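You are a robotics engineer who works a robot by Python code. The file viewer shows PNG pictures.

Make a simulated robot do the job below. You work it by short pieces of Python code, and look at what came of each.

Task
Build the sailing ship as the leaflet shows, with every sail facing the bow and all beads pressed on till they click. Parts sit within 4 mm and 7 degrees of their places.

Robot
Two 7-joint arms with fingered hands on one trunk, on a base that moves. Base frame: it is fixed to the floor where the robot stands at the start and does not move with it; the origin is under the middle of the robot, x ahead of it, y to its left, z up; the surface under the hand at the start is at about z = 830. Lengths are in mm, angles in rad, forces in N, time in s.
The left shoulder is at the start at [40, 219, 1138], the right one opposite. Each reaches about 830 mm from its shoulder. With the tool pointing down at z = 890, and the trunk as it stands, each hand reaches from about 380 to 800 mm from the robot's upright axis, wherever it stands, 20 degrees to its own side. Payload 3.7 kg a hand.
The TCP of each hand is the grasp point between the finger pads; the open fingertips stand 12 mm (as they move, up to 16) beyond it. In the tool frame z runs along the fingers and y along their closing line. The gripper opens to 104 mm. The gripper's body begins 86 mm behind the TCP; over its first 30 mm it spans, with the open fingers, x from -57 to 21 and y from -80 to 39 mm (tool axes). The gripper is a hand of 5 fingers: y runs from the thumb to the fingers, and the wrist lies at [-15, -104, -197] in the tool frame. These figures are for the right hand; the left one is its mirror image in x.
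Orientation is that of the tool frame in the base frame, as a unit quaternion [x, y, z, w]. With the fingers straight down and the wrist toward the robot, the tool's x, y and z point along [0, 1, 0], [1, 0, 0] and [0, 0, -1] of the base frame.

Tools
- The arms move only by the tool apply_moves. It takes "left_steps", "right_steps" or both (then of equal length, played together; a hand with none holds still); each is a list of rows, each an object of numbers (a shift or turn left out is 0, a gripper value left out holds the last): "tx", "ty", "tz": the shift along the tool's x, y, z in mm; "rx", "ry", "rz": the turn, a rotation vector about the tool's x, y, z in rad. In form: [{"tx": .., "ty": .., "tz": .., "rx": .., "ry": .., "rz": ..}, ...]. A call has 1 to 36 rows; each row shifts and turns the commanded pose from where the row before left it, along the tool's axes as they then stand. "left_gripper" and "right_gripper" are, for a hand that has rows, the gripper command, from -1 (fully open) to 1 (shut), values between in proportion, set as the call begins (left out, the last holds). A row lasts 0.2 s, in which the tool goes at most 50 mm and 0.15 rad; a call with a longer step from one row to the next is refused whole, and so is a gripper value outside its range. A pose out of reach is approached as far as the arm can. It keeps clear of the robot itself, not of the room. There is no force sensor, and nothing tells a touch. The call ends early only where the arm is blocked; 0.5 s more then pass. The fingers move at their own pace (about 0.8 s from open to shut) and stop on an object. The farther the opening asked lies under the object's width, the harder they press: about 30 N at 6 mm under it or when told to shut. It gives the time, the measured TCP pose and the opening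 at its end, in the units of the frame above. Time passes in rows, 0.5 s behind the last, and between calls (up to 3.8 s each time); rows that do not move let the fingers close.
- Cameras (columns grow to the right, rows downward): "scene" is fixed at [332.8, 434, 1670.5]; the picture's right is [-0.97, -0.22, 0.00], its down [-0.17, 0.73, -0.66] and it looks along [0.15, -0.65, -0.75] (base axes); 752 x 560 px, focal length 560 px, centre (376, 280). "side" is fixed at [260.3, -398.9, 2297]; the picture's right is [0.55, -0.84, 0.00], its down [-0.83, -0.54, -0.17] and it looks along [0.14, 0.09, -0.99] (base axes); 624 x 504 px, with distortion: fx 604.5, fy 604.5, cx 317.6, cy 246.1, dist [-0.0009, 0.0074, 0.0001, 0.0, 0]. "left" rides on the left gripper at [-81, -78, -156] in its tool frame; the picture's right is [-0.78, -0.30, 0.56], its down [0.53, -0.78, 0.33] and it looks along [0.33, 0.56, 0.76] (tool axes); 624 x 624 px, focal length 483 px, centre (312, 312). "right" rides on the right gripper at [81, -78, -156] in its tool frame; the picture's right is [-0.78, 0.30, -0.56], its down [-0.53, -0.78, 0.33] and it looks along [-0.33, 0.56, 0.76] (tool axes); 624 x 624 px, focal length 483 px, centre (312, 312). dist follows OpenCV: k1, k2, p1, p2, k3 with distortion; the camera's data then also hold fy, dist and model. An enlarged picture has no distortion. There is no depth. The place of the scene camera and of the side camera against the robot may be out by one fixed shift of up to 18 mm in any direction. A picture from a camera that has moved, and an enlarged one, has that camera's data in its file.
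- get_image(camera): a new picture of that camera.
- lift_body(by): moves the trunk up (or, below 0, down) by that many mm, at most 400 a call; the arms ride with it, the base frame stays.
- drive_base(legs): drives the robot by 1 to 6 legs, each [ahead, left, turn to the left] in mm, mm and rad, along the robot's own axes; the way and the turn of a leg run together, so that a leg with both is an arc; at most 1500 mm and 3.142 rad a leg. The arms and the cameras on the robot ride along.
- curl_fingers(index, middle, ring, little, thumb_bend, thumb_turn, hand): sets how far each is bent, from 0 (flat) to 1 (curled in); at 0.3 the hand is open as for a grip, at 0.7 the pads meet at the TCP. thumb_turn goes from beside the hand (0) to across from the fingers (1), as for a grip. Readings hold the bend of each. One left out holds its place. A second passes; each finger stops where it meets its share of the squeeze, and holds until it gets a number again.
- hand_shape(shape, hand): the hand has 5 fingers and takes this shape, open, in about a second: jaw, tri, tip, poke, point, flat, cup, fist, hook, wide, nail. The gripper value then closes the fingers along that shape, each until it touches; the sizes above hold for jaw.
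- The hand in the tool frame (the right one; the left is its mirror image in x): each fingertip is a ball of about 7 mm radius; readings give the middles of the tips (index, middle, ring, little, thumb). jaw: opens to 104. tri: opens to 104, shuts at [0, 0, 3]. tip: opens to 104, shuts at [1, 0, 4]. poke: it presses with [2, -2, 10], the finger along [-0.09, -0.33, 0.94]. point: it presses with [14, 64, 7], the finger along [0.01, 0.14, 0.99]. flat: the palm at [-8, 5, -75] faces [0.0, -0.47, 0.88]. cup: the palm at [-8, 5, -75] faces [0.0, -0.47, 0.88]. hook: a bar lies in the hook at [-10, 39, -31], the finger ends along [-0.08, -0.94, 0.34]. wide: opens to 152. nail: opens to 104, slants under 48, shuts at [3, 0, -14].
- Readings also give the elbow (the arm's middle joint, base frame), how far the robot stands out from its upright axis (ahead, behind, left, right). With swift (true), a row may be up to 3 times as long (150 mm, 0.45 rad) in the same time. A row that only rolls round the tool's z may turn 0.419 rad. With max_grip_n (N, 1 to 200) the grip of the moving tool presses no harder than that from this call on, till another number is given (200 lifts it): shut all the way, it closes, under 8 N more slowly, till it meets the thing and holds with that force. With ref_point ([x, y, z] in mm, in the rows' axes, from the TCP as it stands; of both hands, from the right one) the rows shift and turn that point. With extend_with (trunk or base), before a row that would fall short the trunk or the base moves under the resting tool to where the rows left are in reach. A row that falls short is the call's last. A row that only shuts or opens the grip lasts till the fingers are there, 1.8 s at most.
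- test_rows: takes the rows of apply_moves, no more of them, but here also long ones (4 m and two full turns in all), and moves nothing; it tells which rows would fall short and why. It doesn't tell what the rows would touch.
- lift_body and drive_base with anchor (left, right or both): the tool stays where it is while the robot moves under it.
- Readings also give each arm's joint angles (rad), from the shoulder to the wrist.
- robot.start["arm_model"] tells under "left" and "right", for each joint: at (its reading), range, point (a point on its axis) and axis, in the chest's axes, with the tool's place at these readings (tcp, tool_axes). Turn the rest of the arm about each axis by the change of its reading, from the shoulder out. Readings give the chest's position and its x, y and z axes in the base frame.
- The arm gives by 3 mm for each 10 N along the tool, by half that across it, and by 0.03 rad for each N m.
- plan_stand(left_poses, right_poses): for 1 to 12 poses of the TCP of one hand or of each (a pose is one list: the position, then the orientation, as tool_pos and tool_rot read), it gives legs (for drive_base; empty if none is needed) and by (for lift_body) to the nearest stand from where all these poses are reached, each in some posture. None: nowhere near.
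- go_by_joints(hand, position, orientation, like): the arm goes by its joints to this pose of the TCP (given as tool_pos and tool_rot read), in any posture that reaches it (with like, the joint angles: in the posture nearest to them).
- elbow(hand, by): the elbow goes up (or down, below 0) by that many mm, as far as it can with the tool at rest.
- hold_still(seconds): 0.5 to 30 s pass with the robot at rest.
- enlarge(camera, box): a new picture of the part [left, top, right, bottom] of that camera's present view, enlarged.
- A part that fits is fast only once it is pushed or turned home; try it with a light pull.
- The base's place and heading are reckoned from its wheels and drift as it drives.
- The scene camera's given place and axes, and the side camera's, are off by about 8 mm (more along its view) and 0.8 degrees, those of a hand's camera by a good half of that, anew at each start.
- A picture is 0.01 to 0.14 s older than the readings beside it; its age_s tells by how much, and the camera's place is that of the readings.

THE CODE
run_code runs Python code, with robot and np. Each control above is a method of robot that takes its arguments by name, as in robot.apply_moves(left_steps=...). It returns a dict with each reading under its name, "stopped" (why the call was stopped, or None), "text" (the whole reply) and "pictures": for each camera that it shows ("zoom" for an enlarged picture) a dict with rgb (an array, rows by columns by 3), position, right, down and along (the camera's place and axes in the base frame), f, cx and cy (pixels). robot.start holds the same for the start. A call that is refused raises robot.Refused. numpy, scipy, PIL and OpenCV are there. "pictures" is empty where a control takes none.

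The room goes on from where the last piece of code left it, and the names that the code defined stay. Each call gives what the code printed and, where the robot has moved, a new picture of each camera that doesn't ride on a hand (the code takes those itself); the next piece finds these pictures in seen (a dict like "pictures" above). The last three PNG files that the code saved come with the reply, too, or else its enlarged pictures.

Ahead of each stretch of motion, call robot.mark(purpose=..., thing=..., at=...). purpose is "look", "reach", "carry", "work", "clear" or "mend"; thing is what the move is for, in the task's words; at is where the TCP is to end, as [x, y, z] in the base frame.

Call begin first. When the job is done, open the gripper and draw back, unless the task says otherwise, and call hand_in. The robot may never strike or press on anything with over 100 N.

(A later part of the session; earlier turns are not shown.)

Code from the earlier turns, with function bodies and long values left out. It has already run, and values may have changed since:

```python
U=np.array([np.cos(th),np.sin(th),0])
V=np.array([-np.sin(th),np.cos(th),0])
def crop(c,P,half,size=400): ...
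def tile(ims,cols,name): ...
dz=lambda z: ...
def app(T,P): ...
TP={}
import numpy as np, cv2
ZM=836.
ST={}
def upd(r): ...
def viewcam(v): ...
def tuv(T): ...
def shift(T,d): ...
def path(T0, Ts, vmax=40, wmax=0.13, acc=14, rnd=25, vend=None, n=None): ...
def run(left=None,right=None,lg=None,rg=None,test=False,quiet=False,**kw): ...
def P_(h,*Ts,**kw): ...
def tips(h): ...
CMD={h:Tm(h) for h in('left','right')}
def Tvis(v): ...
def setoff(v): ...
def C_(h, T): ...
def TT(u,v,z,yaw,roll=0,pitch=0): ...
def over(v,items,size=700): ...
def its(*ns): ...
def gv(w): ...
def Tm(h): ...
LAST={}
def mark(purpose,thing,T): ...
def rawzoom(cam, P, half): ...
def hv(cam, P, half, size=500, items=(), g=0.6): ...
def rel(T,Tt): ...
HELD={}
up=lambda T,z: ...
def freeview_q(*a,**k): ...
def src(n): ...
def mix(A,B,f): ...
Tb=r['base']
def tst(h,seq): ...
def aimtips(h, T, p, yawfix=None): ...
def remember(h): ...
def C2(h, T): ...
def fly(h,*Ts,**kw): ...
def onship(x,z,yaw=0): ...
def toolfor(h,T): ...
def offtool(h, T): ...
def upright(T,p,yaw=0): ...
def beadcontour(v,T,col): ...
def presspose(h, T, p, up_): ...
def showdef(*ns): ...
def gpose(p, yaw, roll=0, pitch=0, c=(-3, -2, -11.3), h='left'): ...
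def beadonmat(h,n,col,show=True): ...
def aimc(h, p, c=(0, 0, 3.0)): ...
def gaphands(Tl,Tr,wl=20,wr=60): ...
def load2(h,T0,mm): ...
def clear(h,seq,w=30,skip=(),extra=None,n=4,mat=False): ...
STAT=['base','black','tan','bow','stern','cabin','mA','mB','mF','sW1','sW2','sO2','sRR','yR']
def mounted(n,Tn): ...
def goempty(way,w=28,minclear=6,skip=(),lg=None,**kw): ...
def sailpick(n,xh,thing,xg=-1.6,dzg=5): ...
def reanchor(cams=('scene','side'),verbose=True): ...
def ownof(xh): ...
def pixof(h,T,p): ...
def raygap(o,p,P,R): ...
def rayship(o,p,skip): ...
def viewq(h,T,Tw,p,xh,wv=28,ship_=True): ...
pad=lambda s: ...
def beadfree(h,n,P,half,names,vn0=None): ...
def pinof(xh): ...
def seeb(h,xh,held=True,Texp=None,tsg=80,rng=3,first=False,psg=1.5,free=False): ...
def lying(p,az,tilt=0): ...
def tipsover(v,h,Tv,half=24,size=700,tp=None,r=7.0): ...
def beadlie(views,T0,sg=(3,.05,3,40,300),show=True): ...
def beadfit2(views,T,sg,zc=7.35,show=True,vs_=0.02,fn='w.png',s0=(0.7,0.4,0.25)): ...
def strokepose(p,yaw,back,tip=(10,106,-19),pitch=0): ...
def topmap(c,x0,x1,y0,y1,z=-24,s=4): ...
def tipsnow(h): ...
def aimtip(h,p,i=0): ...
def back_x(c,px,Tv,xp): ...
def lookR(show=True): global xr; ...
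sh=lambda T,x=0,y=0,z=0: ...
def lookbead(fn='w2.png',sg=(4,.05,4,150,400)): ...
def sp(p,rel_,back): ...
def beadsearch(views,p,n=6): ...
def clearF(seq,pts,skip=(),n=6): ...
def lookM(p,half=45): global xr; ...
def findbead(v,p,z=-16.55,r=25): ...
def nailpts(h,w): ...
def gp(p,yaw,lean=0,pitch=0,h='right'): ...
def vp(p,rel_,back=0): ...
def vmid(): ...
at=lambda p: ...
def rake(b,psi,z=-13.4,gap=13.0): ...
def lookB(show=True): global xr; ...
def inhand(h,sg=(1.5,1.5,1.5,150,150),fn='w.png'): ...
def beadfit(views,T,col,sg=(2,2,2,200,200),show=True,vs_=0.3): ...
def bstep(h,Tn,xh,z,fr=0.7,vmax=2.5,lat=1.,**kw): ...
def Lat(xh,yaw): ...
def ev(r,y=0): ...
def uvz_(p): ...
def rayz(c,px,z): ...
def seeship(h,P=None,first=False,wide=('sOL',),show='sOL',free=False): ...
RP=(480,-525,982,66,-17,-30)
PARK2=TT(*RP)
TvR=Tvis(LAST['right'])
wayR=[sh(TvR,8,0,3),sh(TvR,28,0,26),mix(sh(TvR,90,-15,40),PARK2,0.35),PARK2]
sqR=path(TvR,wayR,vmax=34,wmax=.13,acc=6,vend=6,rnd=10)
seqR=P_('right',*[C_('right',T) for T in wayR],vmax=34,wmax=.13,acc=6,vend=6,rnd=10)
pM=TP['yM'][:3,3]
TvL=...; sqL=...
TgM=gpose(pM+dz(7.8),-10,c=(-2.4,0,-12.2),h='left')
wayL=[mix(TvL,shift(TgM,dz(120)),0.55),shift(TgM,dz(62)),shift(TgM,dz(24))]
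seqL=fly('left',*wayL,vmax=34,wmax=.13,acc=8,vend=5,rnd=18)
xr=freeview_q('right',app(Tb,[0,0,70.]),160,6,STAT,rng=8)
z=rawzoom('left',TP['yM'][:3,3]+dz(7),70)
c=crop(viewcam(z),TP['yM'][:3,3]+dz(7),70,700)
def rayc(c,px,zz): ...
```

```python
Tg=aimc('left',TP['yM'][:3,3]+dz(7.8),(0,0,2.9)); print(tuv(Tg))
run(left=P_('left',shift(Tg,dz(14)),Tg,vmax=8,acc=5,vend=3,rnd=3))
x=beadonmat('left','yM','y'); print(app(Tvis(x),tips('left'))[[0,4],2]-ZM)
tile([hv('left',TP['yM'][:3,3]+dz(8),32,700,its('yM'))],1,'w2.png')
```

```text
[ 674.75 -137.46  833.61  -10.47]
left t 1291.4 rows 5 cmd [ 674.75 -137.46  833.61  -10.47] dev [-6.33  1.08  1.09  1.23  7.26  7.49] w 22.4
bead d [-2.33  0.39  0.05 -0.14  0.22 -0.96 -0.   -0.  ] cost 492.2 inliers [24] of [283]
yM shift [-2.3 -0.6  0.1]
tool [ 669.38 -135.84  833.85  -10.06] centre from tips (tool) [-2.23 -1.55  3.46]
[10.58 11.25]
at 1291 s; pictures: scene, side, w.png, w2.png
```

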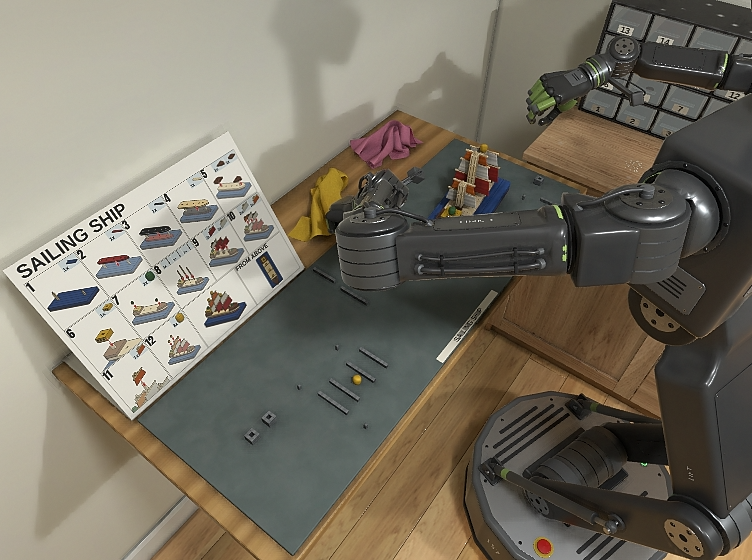

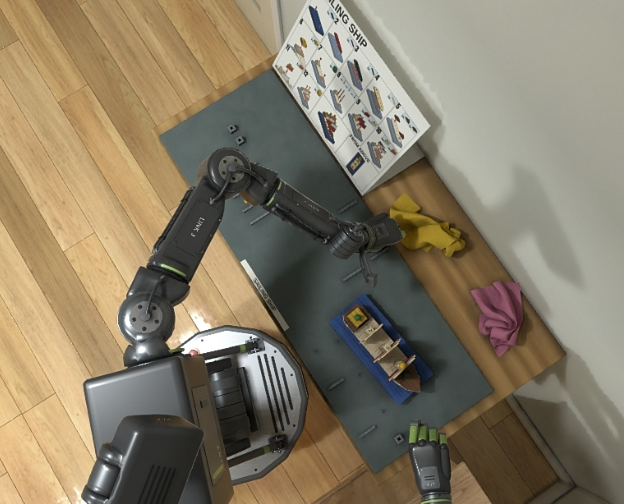

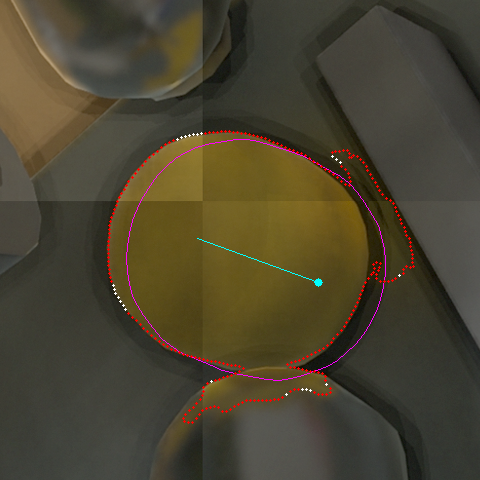

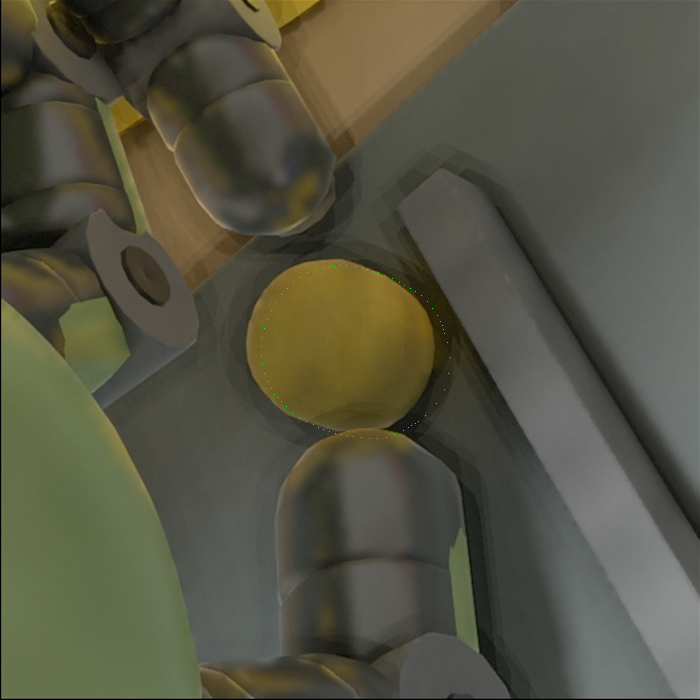

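```python
showdef('beadcontour')
_bc_old=beadcontour
def beadcontour(v,T,col):
    if col!='y' or not EDGE: return _bc_old(v,T,col)
    from scipy.ndimage import map_coordinates,gaussian_filter
    c=crop(viewcam(v),app(T,[0,0,7.35]),16,480); im=c['rgb'].astype(float); Y=gaussian_filter((im[...,0]+im[...,1])/2-im[...,2],2.0)
    cy=cx=240.; y0=np.median(Y[200:280,200:280]); out=[]; rr=np.arange(55,185,1.)
    for a in np.linspace(0,2*np.pi,180,endpoint=False):
        p=map_coordinates(Y,[cy+rr*np.sin(a),cx+rr*np.cos(a)],order=1); g=-np.gradient(p)
        k=np.nonzero(p<0.42*y0)[0]
        hi=min(len(rr)-2,k[0]+6) if len(k) else len(rr)-2
        j=1+int(np.argmax(g[1:max(hi,3)]))
        if g[j]>0.02*y0:
            dn=g[j-1]-2*g[j]+g[j+1]; r=rr[j]+(0.5*(g[j-1]-g[j+1])/dn if dn<0 else 0); out.append((cx+r*np.cos(a),cy+r*np.sin(a)))
    return c,np.array(out)
EDGE=True
T=beadfit2([x],shift(TP['yM'],np.array([2.,.5,-.05])),(3,3,.05,1,1)); print(offtool('left',up(T,7.35)).round(2),tuv(T))
```

```text
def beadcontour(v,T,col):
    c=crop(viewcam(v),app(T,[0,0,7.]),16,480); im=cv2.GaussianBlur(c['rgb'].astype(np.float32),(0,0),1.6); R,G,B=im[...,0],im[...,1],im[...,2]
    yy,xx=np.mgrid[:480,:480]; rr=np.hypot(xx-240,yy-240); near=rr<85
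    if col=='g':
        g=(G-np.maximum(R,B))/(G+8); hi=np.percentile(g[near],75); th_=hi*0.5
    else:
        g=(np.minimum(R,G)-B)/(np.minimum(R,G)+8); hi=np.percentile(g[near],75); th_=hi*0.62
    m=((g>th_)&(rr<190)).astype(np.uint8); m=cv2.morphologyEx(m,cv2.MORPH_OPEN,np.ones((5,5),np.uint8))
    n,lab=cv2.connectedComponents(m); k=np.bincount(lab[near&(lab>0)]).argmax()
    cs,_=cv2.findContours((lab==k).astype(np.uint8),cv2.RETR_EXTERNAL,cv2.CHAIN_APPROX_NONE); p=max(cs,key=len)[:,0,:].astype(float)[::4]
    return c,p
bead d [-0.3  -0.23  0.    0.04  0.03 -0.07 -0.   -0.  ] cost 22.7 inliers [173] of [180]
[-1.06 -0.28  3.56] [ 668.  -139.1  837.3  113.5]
at 1291 s; pictures: w.png
```

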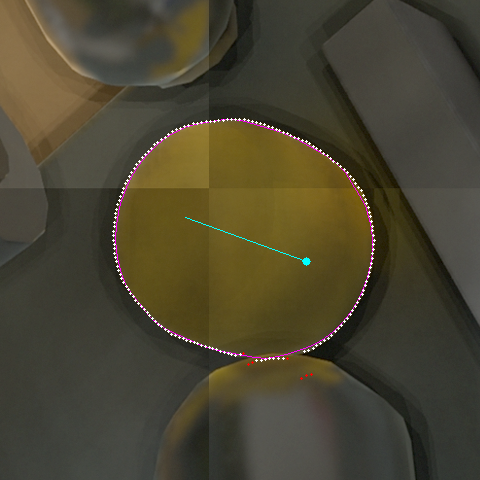

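```python
TP['yM']=T
Tg=shift(CMD['left'],Tvis(x)[:3,:3]@np.array([-1.3,0,0.]))
run(left=[Tg]*3,lg=gv(9),max_grip_n=2); print(tips('left')[[0,4]])
x=beadonmat('left','yM','y'); HELD['left']=np.linalg.inv(Tvis(x))@TP['yM']
tile([hv('left',TP['yM'][:3,3]+dz(8),32,700,its('yM'))],1,'w2.png')
```

```text
left t 1292.5 rows 3 cmd [ 674.52 -138.74  833.61  -10.47] dev [-4.86  1.26 -0.61  1.23  7.26  7.49] w 13.2
[[ -3.2  11.5 -13.8]
 [ -1.9 -15.6 -16. ]]
bead d [-0.13 -0.47  0.01 -0.01  0.03 -0.11 -0.   -0.  ] cost 31.0 inliers [136] of [180]
yM shift [ 0.1 -0.5  0. ]
tool [ 668.81 -137.77  833.88   -9.98] centre from tips (tool) [0.63 1.63 4.08]
at 1292 s; pictures: scene, side, w.png, w2.png
```

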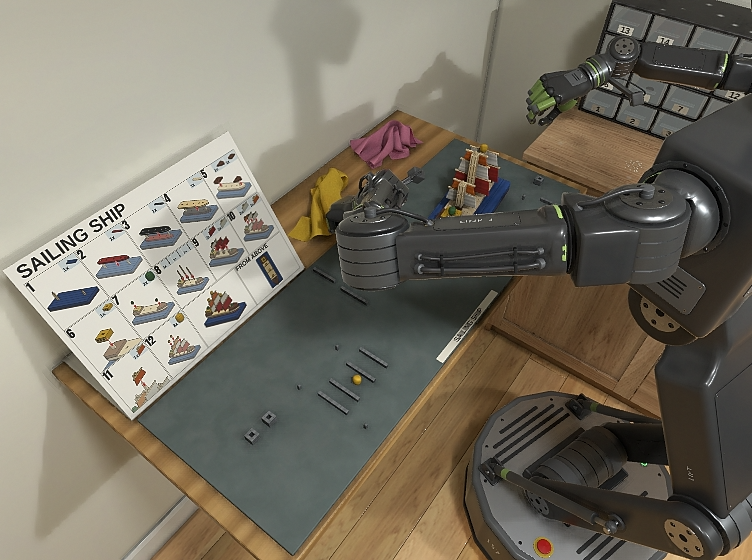

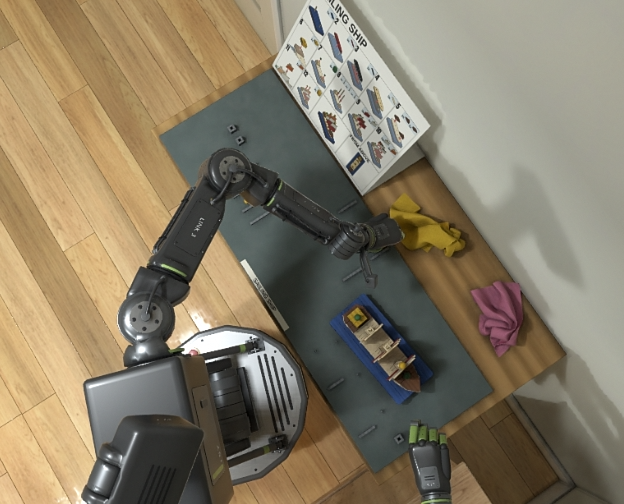

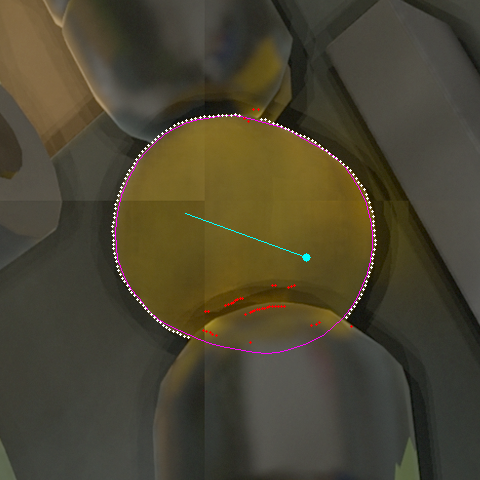

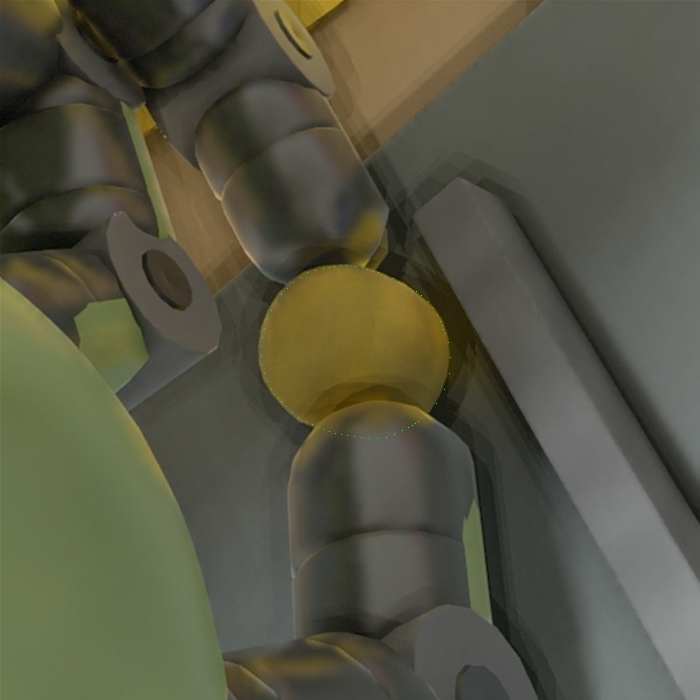

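```python
TPyM=TP.pop('yM')
mark('carry','yellow bead',onship(-50,110))
run(left=P_('left',shift(CMD['left'],dz(32)),vmax=9,acc=4,vend=6)); print(tips('left')[[0,4]])
H,x=inhand('left',sg=(1.5,1.5,1.5,100,100))
```

```text
left t 1294.2 rows 6 cmd [ 674.52 -138.74  865.61  -10.47] dev [-6.59  1.49 -0.11  1.23  7.26  7.49] w 11.2
[[ -3.2  11.5 -13.8]
 [ -2.3 -14.7 -14.6]]
bead d [  0.04  -0.42  -0.34 -32.49  24.36   0.01   0.    -0.  ] cost 16.7 inliers [94] of [124]
t 1294.2 w 11.2 centre [ -2.25  -0.15 -10.43] at y-plane [-1.9   0.2  -9.78] from tips [0.85 1.8  4.42] axis [ 0.04  0.   -1.  ]
at 1294 s; pictures: scene, side, w.png
```

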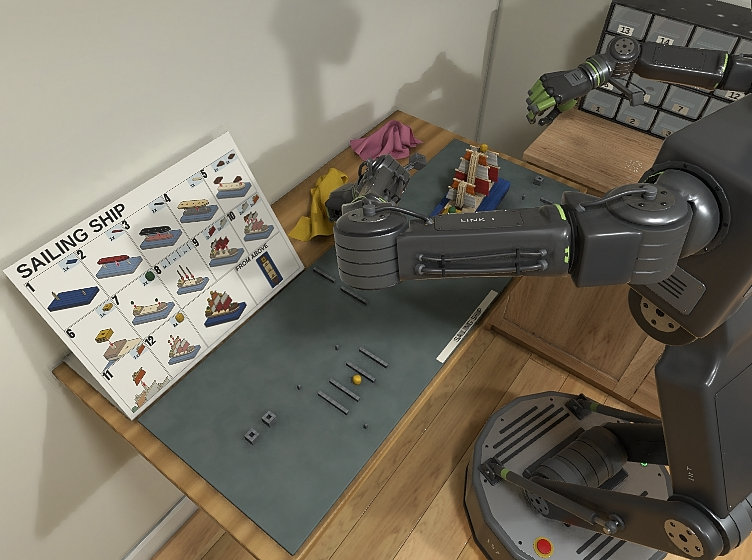

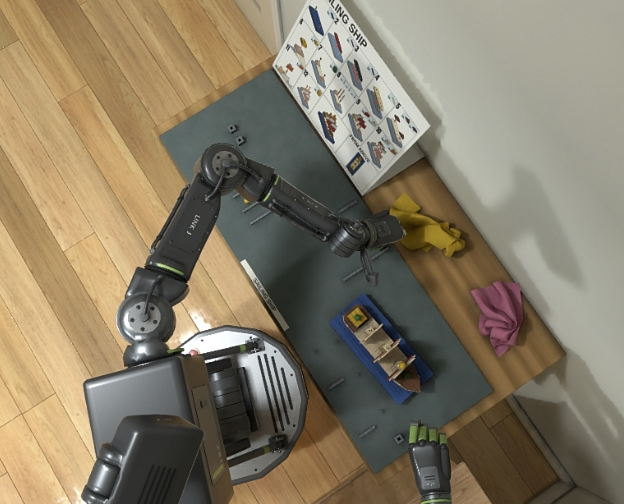

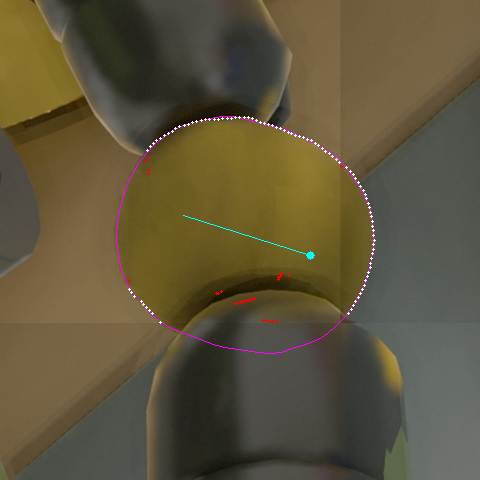

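```python
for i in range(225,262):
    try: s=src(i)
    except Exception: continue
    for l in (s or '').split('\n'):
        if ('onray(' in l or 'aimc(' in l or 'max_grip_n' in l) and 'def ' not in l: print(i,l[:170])
HELD['left']=H
upd(robot.hold_still(seconds=1.5)); print(tips('left')[[0,4]])
H2,x=inhand('left',sg=(1.5,1.5,1.5,100,100))
```

```text
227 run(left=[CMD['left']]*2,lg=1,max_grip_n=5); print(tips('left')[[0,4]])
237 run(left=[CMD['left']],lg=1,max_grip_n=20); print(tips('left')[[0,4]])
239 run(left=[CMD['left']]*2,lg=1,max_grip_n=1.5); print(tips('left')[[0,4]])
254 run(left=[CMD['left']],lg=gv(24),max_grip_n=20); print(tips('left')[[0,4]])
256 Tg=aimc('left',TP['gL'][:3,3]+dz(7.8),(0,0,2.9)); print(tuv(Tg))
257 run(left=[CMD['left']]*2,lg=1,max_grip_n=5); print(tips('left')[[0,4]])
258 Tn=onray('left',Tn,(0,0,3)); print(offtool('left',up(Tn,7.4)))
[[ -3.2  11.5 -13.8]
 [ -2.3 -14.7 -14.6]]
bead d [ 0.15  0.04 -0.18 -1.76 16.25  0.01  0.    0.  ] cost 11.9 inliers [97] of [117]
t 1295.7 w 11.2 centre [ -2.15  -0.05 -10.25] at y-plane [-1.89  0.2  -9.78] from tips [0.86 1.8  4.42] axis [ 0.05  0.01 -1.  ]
at 1296 s; pictures: scene, side, w.png
```

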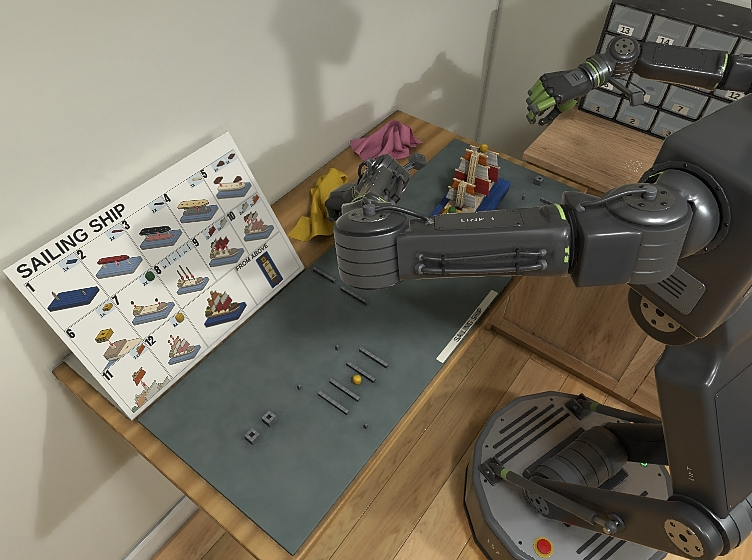

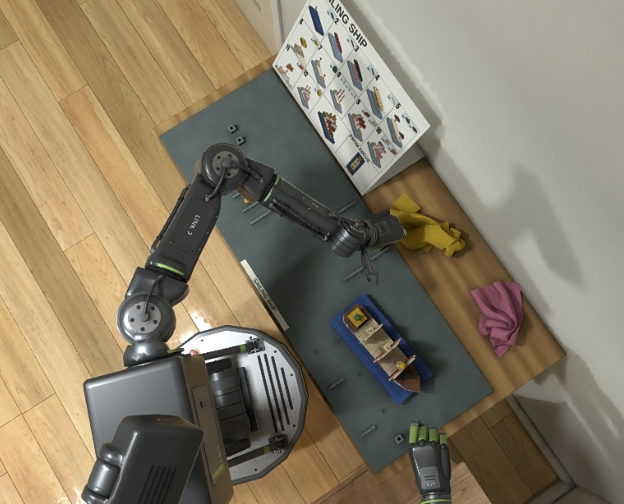

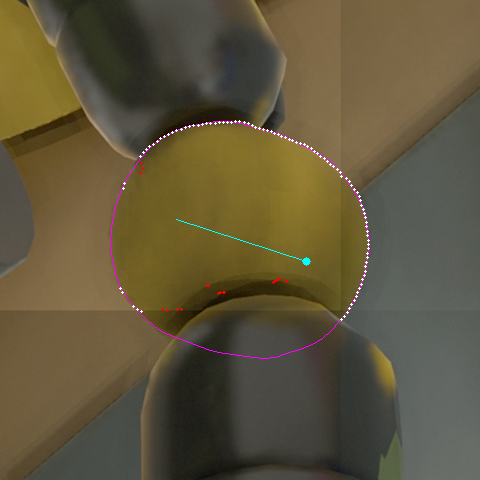

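```python
HELD['left']=mix(H,H2,.5); LAST['left']=x; setoff(x); remember('left')
Tn=Tvis(x)@HELD['left']
Tt=upright(Tn,app(Tb,pinof(-50)+dz(6.5)),4); Ttool=toolfor('left',Tt); print(tuv(Ttool),(Ttool[:3,2]*1000).round())
T0_=Tvis(x)
way=[mix(shift(T0_,dz(75)),shift(Ttool,dz(20)),0.2),mix(shift(T0_,dz(125)),shift(Ttool,dz(24)),0.65),shift(Ttool,dz(17)),Ttool]
k=dict(vmax=30,wmax=.1,acc=6,vend=3.5,rnd=13)
sq=path(T0_,way,**k); clear('left',sq,w=13,extra=[list(app(HELD['left'],[0,0,7.]))+[7.5]],n=6); seq=fly('left',*way,**k); tst('left',seq); print(min(gaphands(a,Tm('right'),13,26) for a in sq))
```

```text
[ 514.67 -289.39  967.04   -6.03] [  29.   35. -999.]
clear [((6.1, 16, 28), 'mB'), ((14.1, 16, 28), 'sO2'), ((31.3, 16, 2), 'sOL'), ((33.9, 16, 0), 'sWL'), ((36.2, 16, 2), 'mA'), ((38.2, 16, 28), 'sW2')]
17 every row is in reach
left 
127.7
at 1296 s; pictures: scene, side
```

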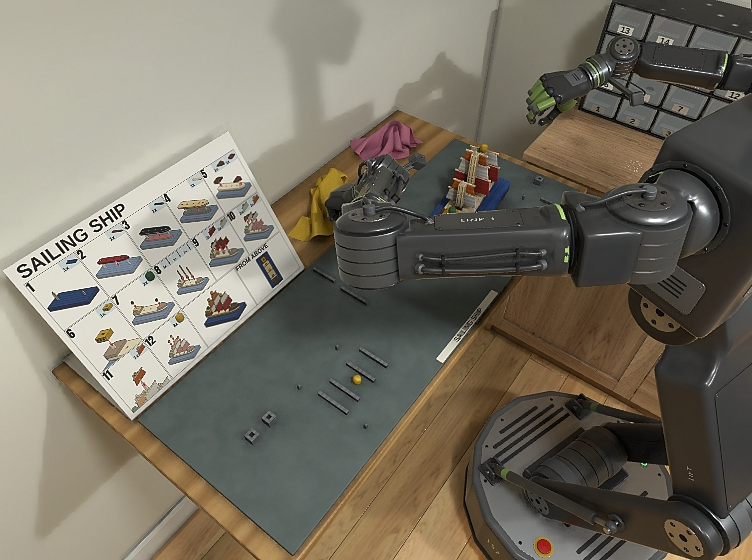

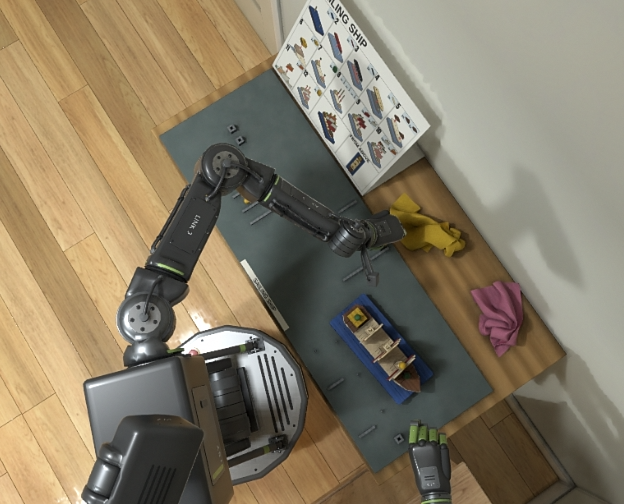

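```python
run(left=seq); print(tips('left')[[0,4]],ST['left_joint angles'])
Tn,vs=seeb('left',-50,tsg=60,rng=5,psg=1.5); remember('left')
```

```text
left t 1300.1 rows 17 cmd [ 517.39 -290.51  966.36   -6.2 ] dev [-3.27 -0.09  1.04 -2.37 10.76  6.33] w 11.2
[[ -2.7  10.9 -14.6]
 [ -2.3 -14.7 -14.6]] [1.571, 0.595, -1.717, 2.126, 0.862, -1.62, 1.778]
bead d [ -0.52  -0.21   0.59   6.45 -61.43  -0.02  -0.01  -0.    -0.04   0.04] cost 133.5 inliers [134, 93] of [157, 178]
base moved [ 0.16 -0.41 -0.64] pin [-49.66  -0.28 102.11] sleeve top [-49.75  -0.45  94.02] 
bead [-50.19  -0.49 109.85] axis [ 24. -52.] tips [[-47.4, 10.1, 120.9], [-53.3, -14.8, 120.8]] t 1300.1
at 1300 s; pictures: scene, side, w.png, w2.png
```

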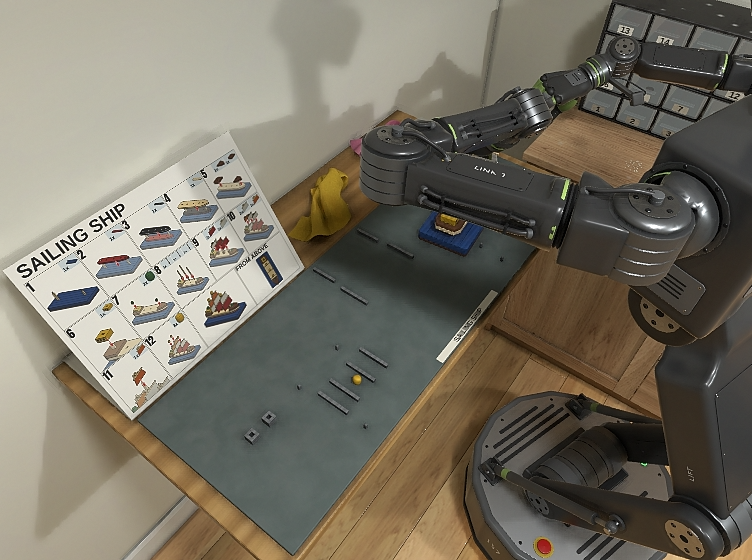

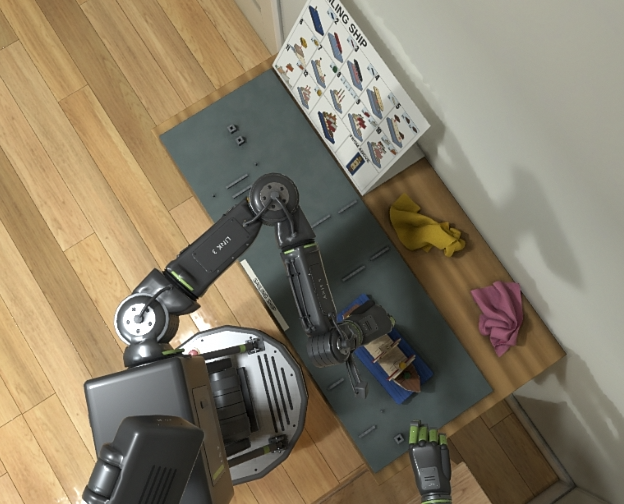

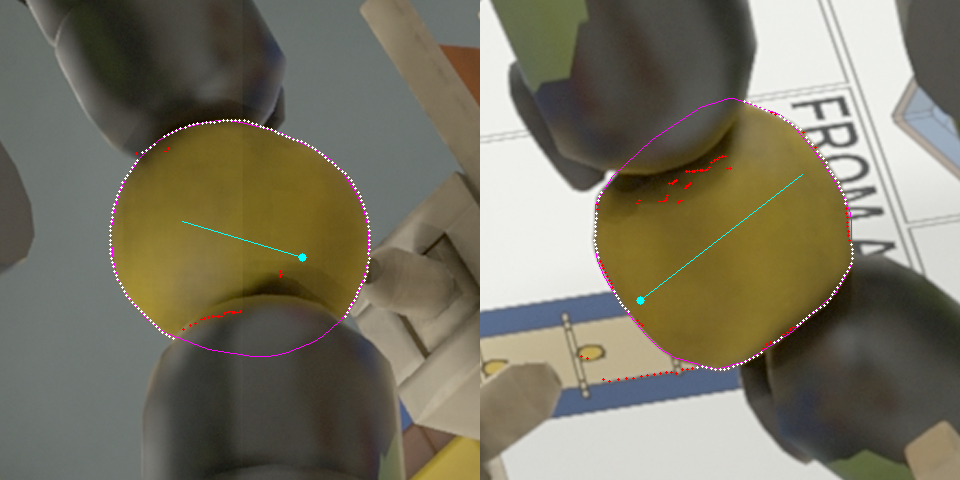

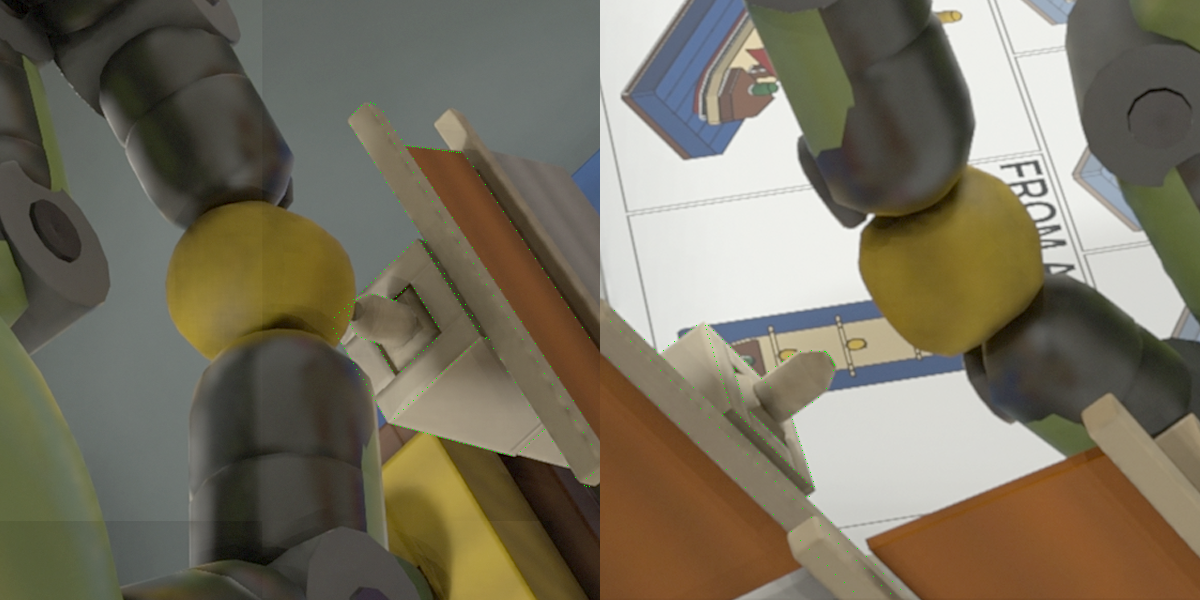

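```python
tipz=pinof(-50)[2]
Tn,vs=bstep('left',Tn,-50,tipz+0.6,fr=0.6,tsg=50)
```

```text
left t 1301.1 rows 4 cmd [ 517.51 -291.09  959.08   -6.2 ] dev [-3.46  0.14  1.32 -1.73  8.92  6.68] w 11.2
[[-2.7, 10.9, -14.6], [-2.3, -14.7, -14.6]]
bead d [-0.23 -0.08  0.27 -8.77 -2.68 -0.02 -0.02  0.02 -0.03  0.04] cost 76.6 inliers [131, 117] of [159, 176]
base moved [ 0.22 -0.01 -0.85] pin [-49.28  -0.41 102.07] sleeve top [-49.7   -0.4   94.01] 
bead [-48.58  -0.52 103.44] axis [  4. -29.] tips [[-46.1, 10.5, 113.9], [-52.0, -14.4, 114.4]] t 1301.1
at 1301 s; pictures: scene, side, w.png, w2.png
```

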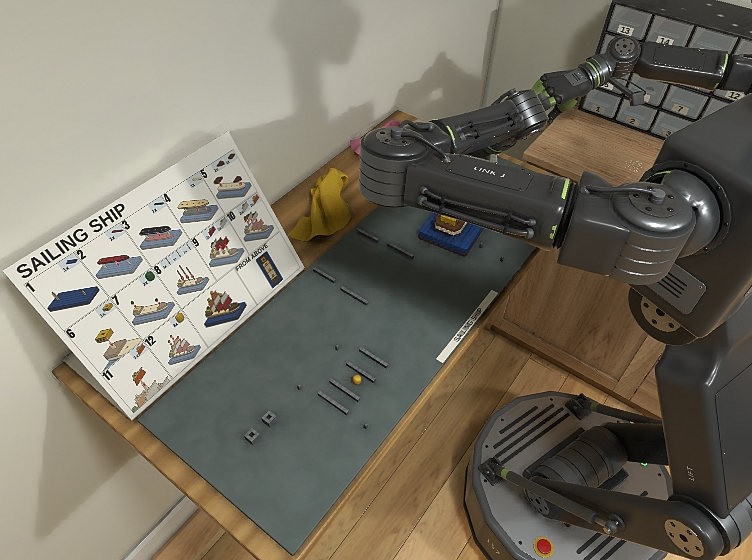

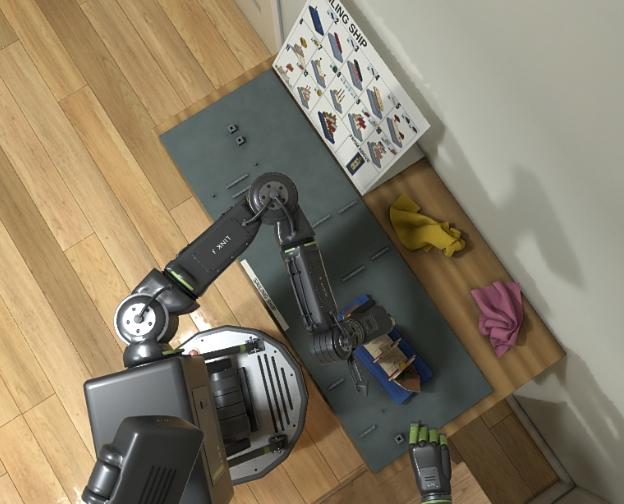

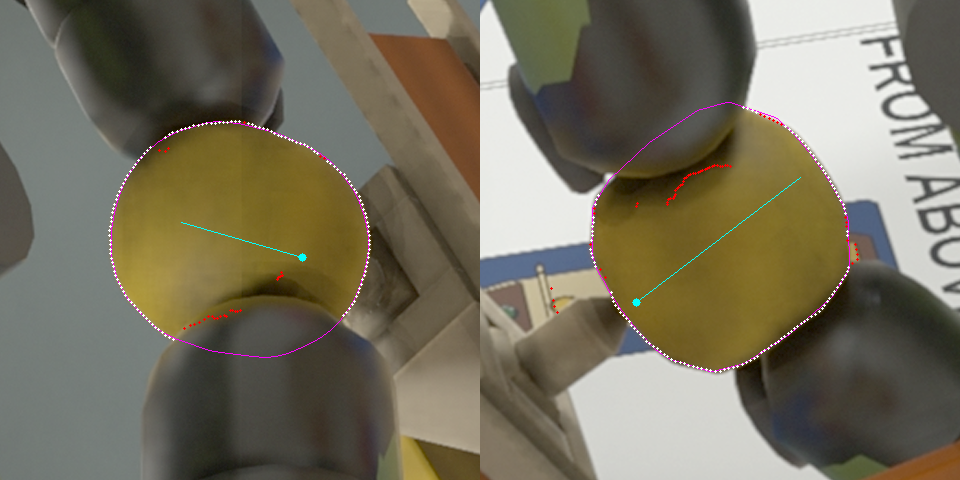

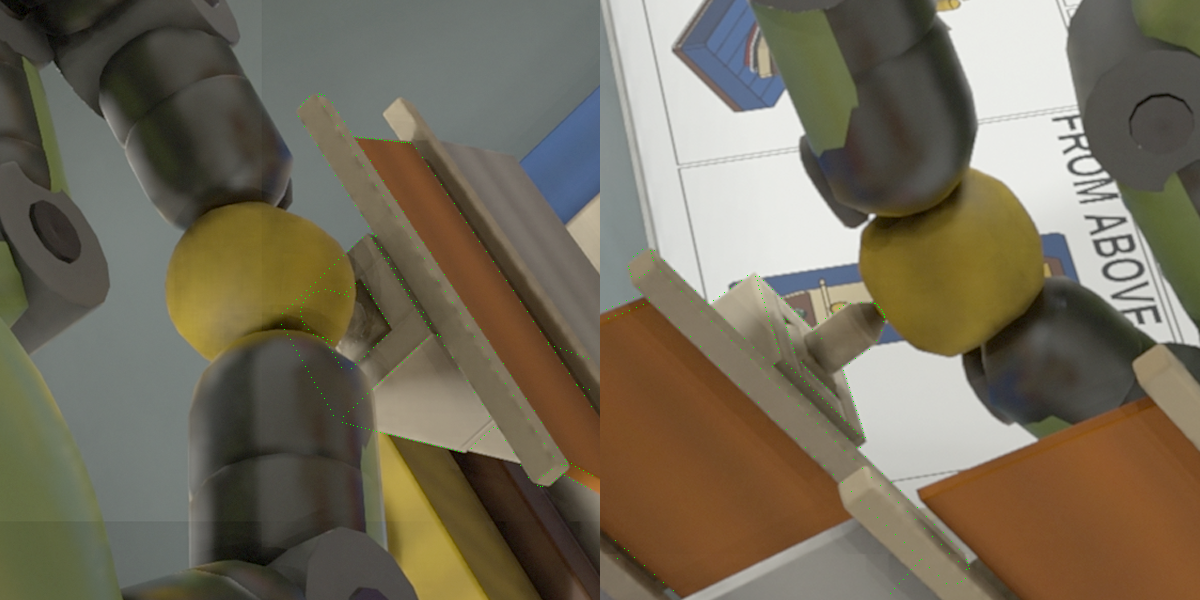

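```python
Tn,vs=bstep('left',Tn,-50,tipz-3,fr=0,lat=1.0,tsg=50)
```

```text
left t 1301.9 rows 3 cmd [ 517.54 -290.38  954.75   -6.2 ] dev [-4.18  0.76  0.95 -1.73  8.92  6.68] w 11.2
[[-2.7, 10.9, -14.6], [-2.3, -14.7, -14.6]]
bead d [ 0.13  0.08 -0.4   1.83 -0.67 -0.05 -0.11 -0.04 -0.12  0.04] cost 109.6 inliers [131, 102] of [158, 170]
base moved [-0.19 -0.06  0.18] pin [-49.23  -0.17 102.07] sleeve top [-49.68  -0.39  94.  ] 
bead [-49.28  -0.14  98.87] axis [  5. -30.] tips [[-46.7, 10.8, 109.8], [-52.6, -14.1, 110.3]] t 1301.9
at 1302 s; pictures: scene, side, w.png, w2.png
```

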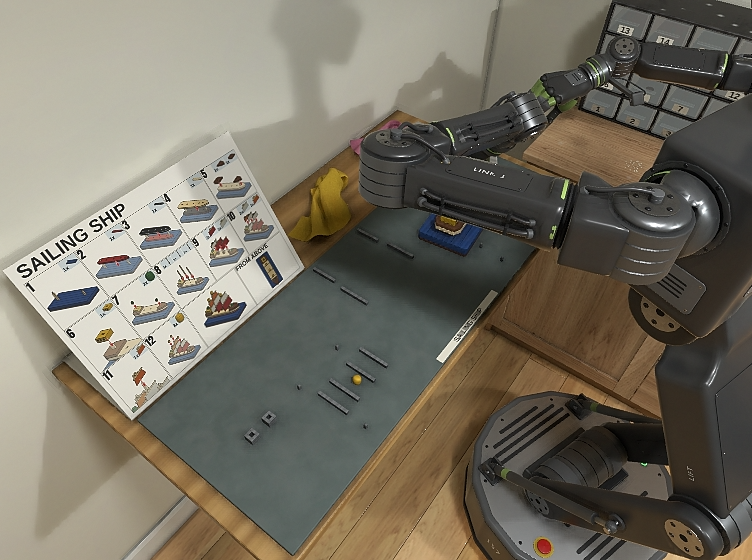

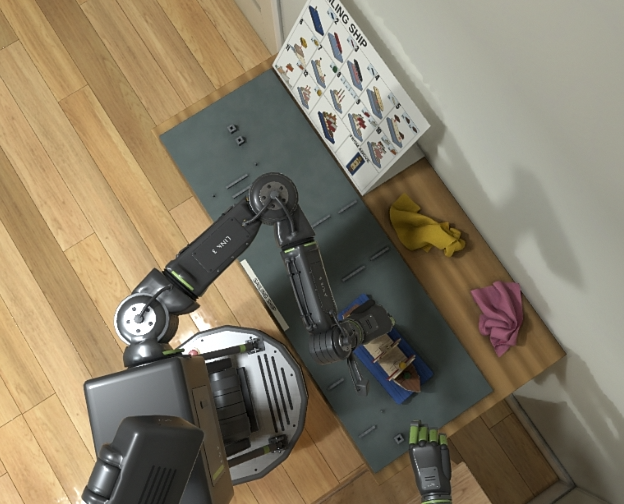

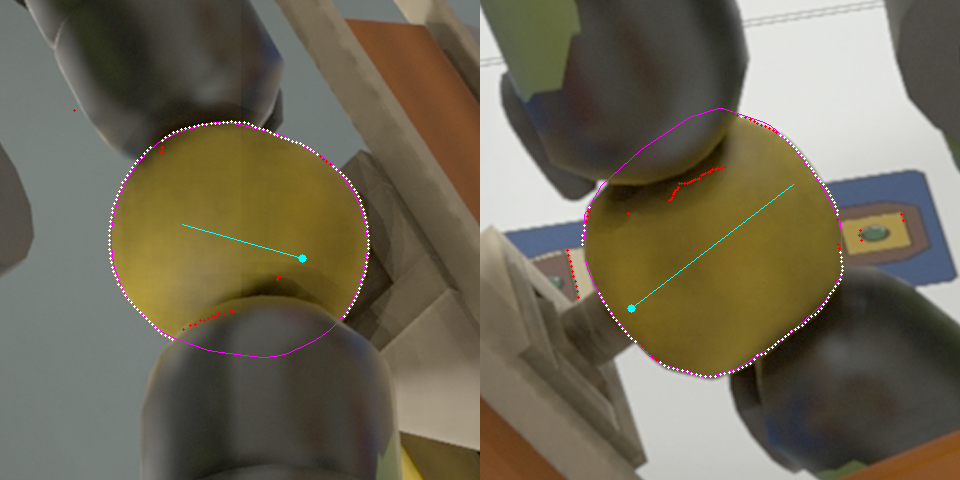

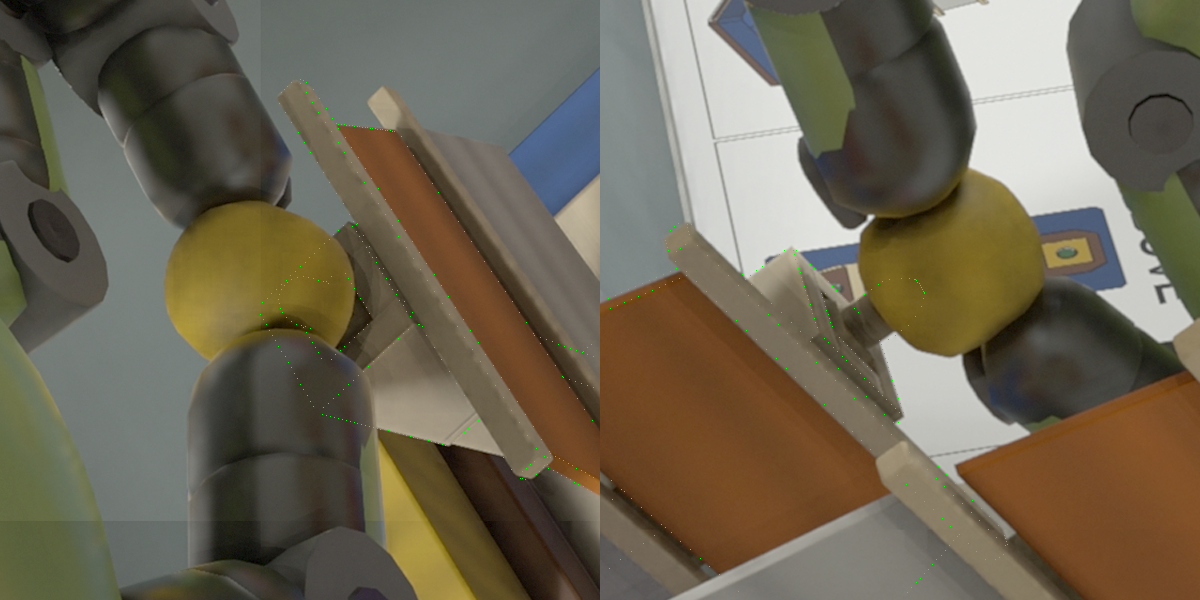

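```python
Tc=shift(CMD['left'],dz(-3.2)); run(left=[mix(CMD['left'],Tc,.55),Tc]); print(tips('left')[[0,4]])
HELD.pop('left',None); Tv=Tvis(LAST['left'])
ptop=app(Tb,[-49.5,-.2,95.6+14.7]); Tq=presspose('left',Tv,ptop,5); print(tuv(Tv),tuv(Tq))
mark('work','yellow bead',shift(Tq,dz(-7)))
run(left=[CMD['left']],lg=gv(22),max_grip_n=20); print(tips('left')[[0,4]])
run(left=P_('left',mix(shift(CMD['left'],dz(15)),C_('left',Tq),0.15),C_('left',Tq),vmax=9,wmax=.1,acc=6,vend=4,rnd=2))
Tn,vs=seeb('left',-50,held=False,Texp=onship(-49.5,95.6),tsg=50); zb0=rel(Tn,Tb)[2]
```

```text
left t 1302.7 rows 2 cmd [ 517.54 -290.38  951.55   -6.2 ] dev [-3.03  0.39  1.85 -1.73  8.92  6.68] w 11.2
[[ -2.7  10.9 -14.6]
 [ -2.3 -14.7 -14.6]]
[ 514.33 -289.93  956.74   -5.95] [ 516.39 -289.58  970.99   -5.95]
left t 1304.0 rows 1 cmd [ 517.54 -290.38  951.55   -6.2 ] dev [-3.12  0.35  1.55 -1.73  8.92  6.68] w 22.9
[[ -2.3  19.1 -12.8]
 [ -1.8 -18.2 -16. ]]
left t 1305.4 rows 4 cmd [ 519.6  -290.03  969.     -6.2 ] dev [-3.11  0.25  1.8  -2.07 10.01  6.47] w 22.9
bead d [ -0.16  -0.64   0.43  -1.93 -14.73  -0.02  -0.04   0.02  -0.08   0.05] cost 83.7 inliers [148, 121] of [180, 180]
base moved [ 0.04 -0.03 -0.4 ] pin [-49.34  -0.22 102.08] sleeve top [-49.66  -0.37  93.99] 
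bead [-49.58  -0.65  96.03] axis [-15.   2.] tips [[-46.9, 21.1, 122.5], [-55.4, -15.3, 125.7]] t 1305.4
at 1305 s; pictures: scene, side, w.png, w2.png
```

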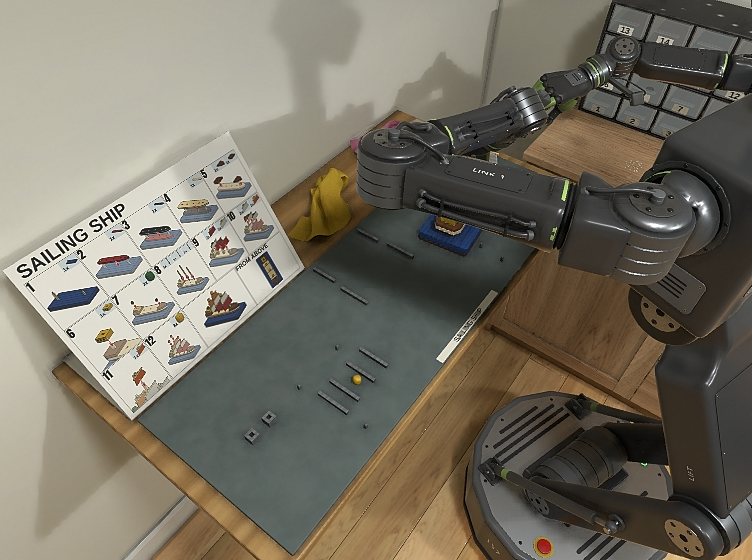

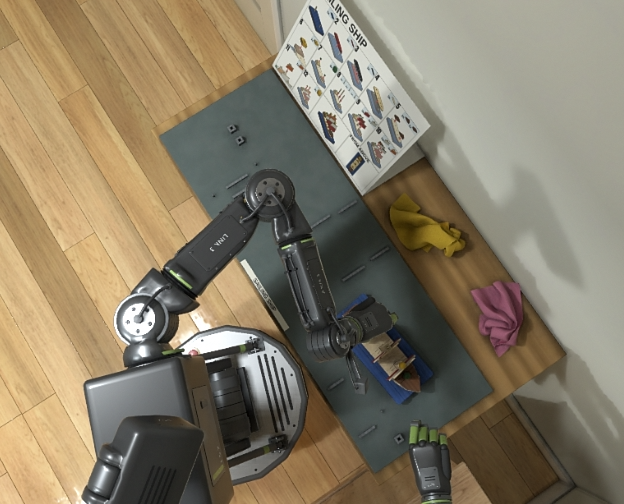

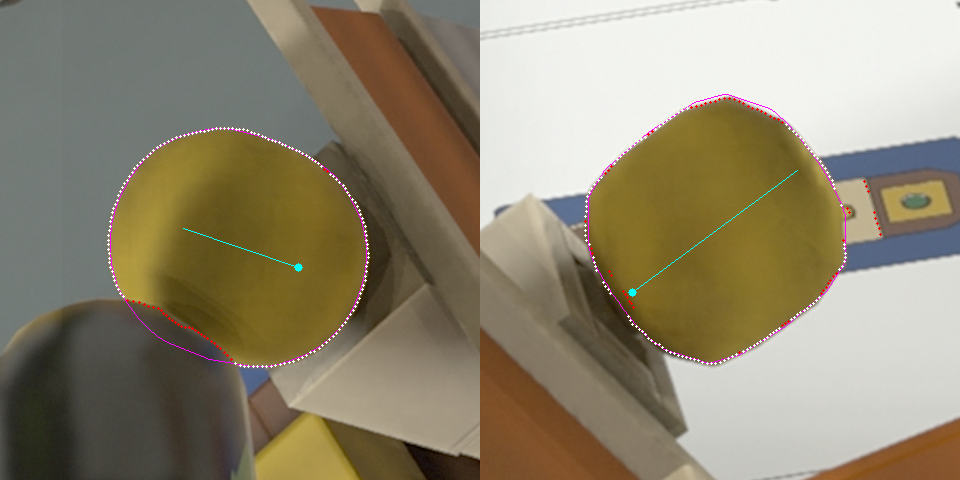

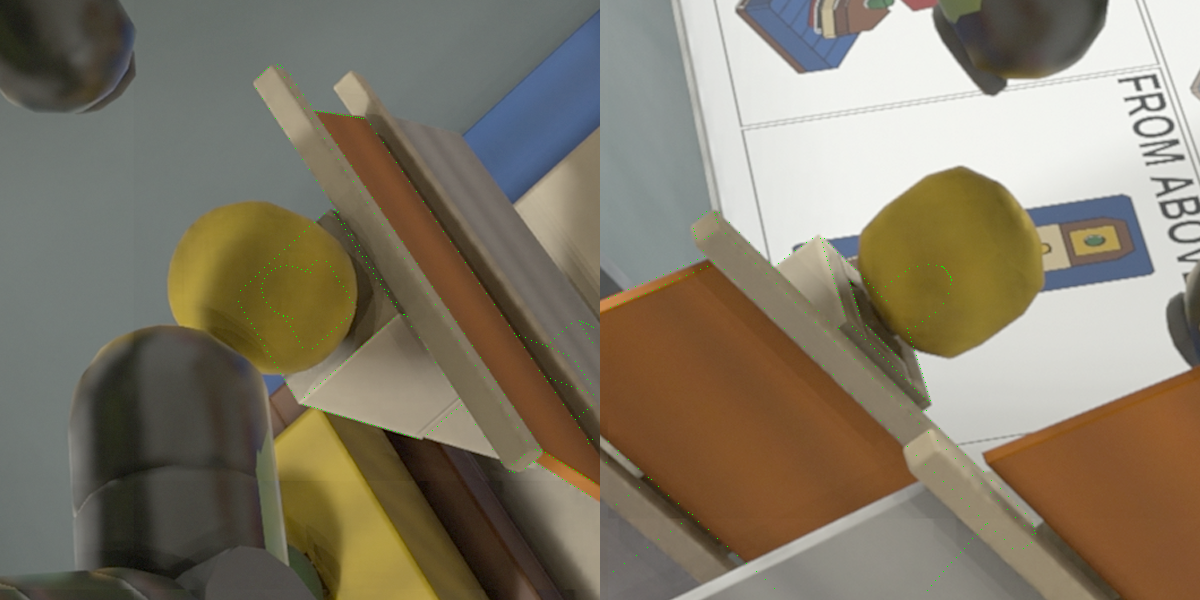

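```python
run(left=[CMD['left']],lg=1,max_grip_n=20); print(tips('left')[[0,4]])
Tg=aimtips('left',Tb,[-49.6,-0.2,96.0+14.8+8.8]); print(Tg[:3,3]-CMD['left'][:3,3])
Tp1=load2('left',Tg,11.0)
run(left=P_('left',shift(Tg,dz(1.5)),Tg,Tp1,vmax=3.5,acc=3,vend=1.5,rnd=1)+[Tp1]); print(tips('left')[[0,4]])
Tn,vs=seeb('left',-50,held=False,Texp=onship(-49.5,94.8),tsg=50)
```

```text
left t 1307.3 rows 1 cmd [ 519.6  -290.03  969.     -6.2 ] dev [-3.3   0.17  1.6  -2.07 10.01  6.47] w 0.0
[[ -3.8   3.9 -13.9]
 [ -2.6  -7.2 -14.5]]
[-1.02 -0.6  -4.33]
left t 1308.9 rows 7 cmd [ 516.99 -291.44  953.67   -6.2 ] dev [-3.59 -1.53  9.63 -7.99  1.96  3.7 ] w 0.0
[[ -3.5   3.1 -14.6]
 [ -2.3  -7.2 -15.9]]
bead d [   1.3    -1.52    0.71  -54.5  -137.2    -0.18   -0.2    -0.01   -0.23    0.3 ] cost 263.9 inliers [59, 53] of [168, 179]
base moved [ 0.02 -0.26  0.73] pin [-49.24  -0.27 102.05] sleeve top [-48.5   -0.82  93.98] 
bead [-47.22  -1.62  95.59] axis [-137.   54.] tips [[-46.3, 3.3, 116.6], [-49.7, -6.5, 117.9]] t 1308.9
at 1309 s; pictures: scene, side, w.png, w2.png
```

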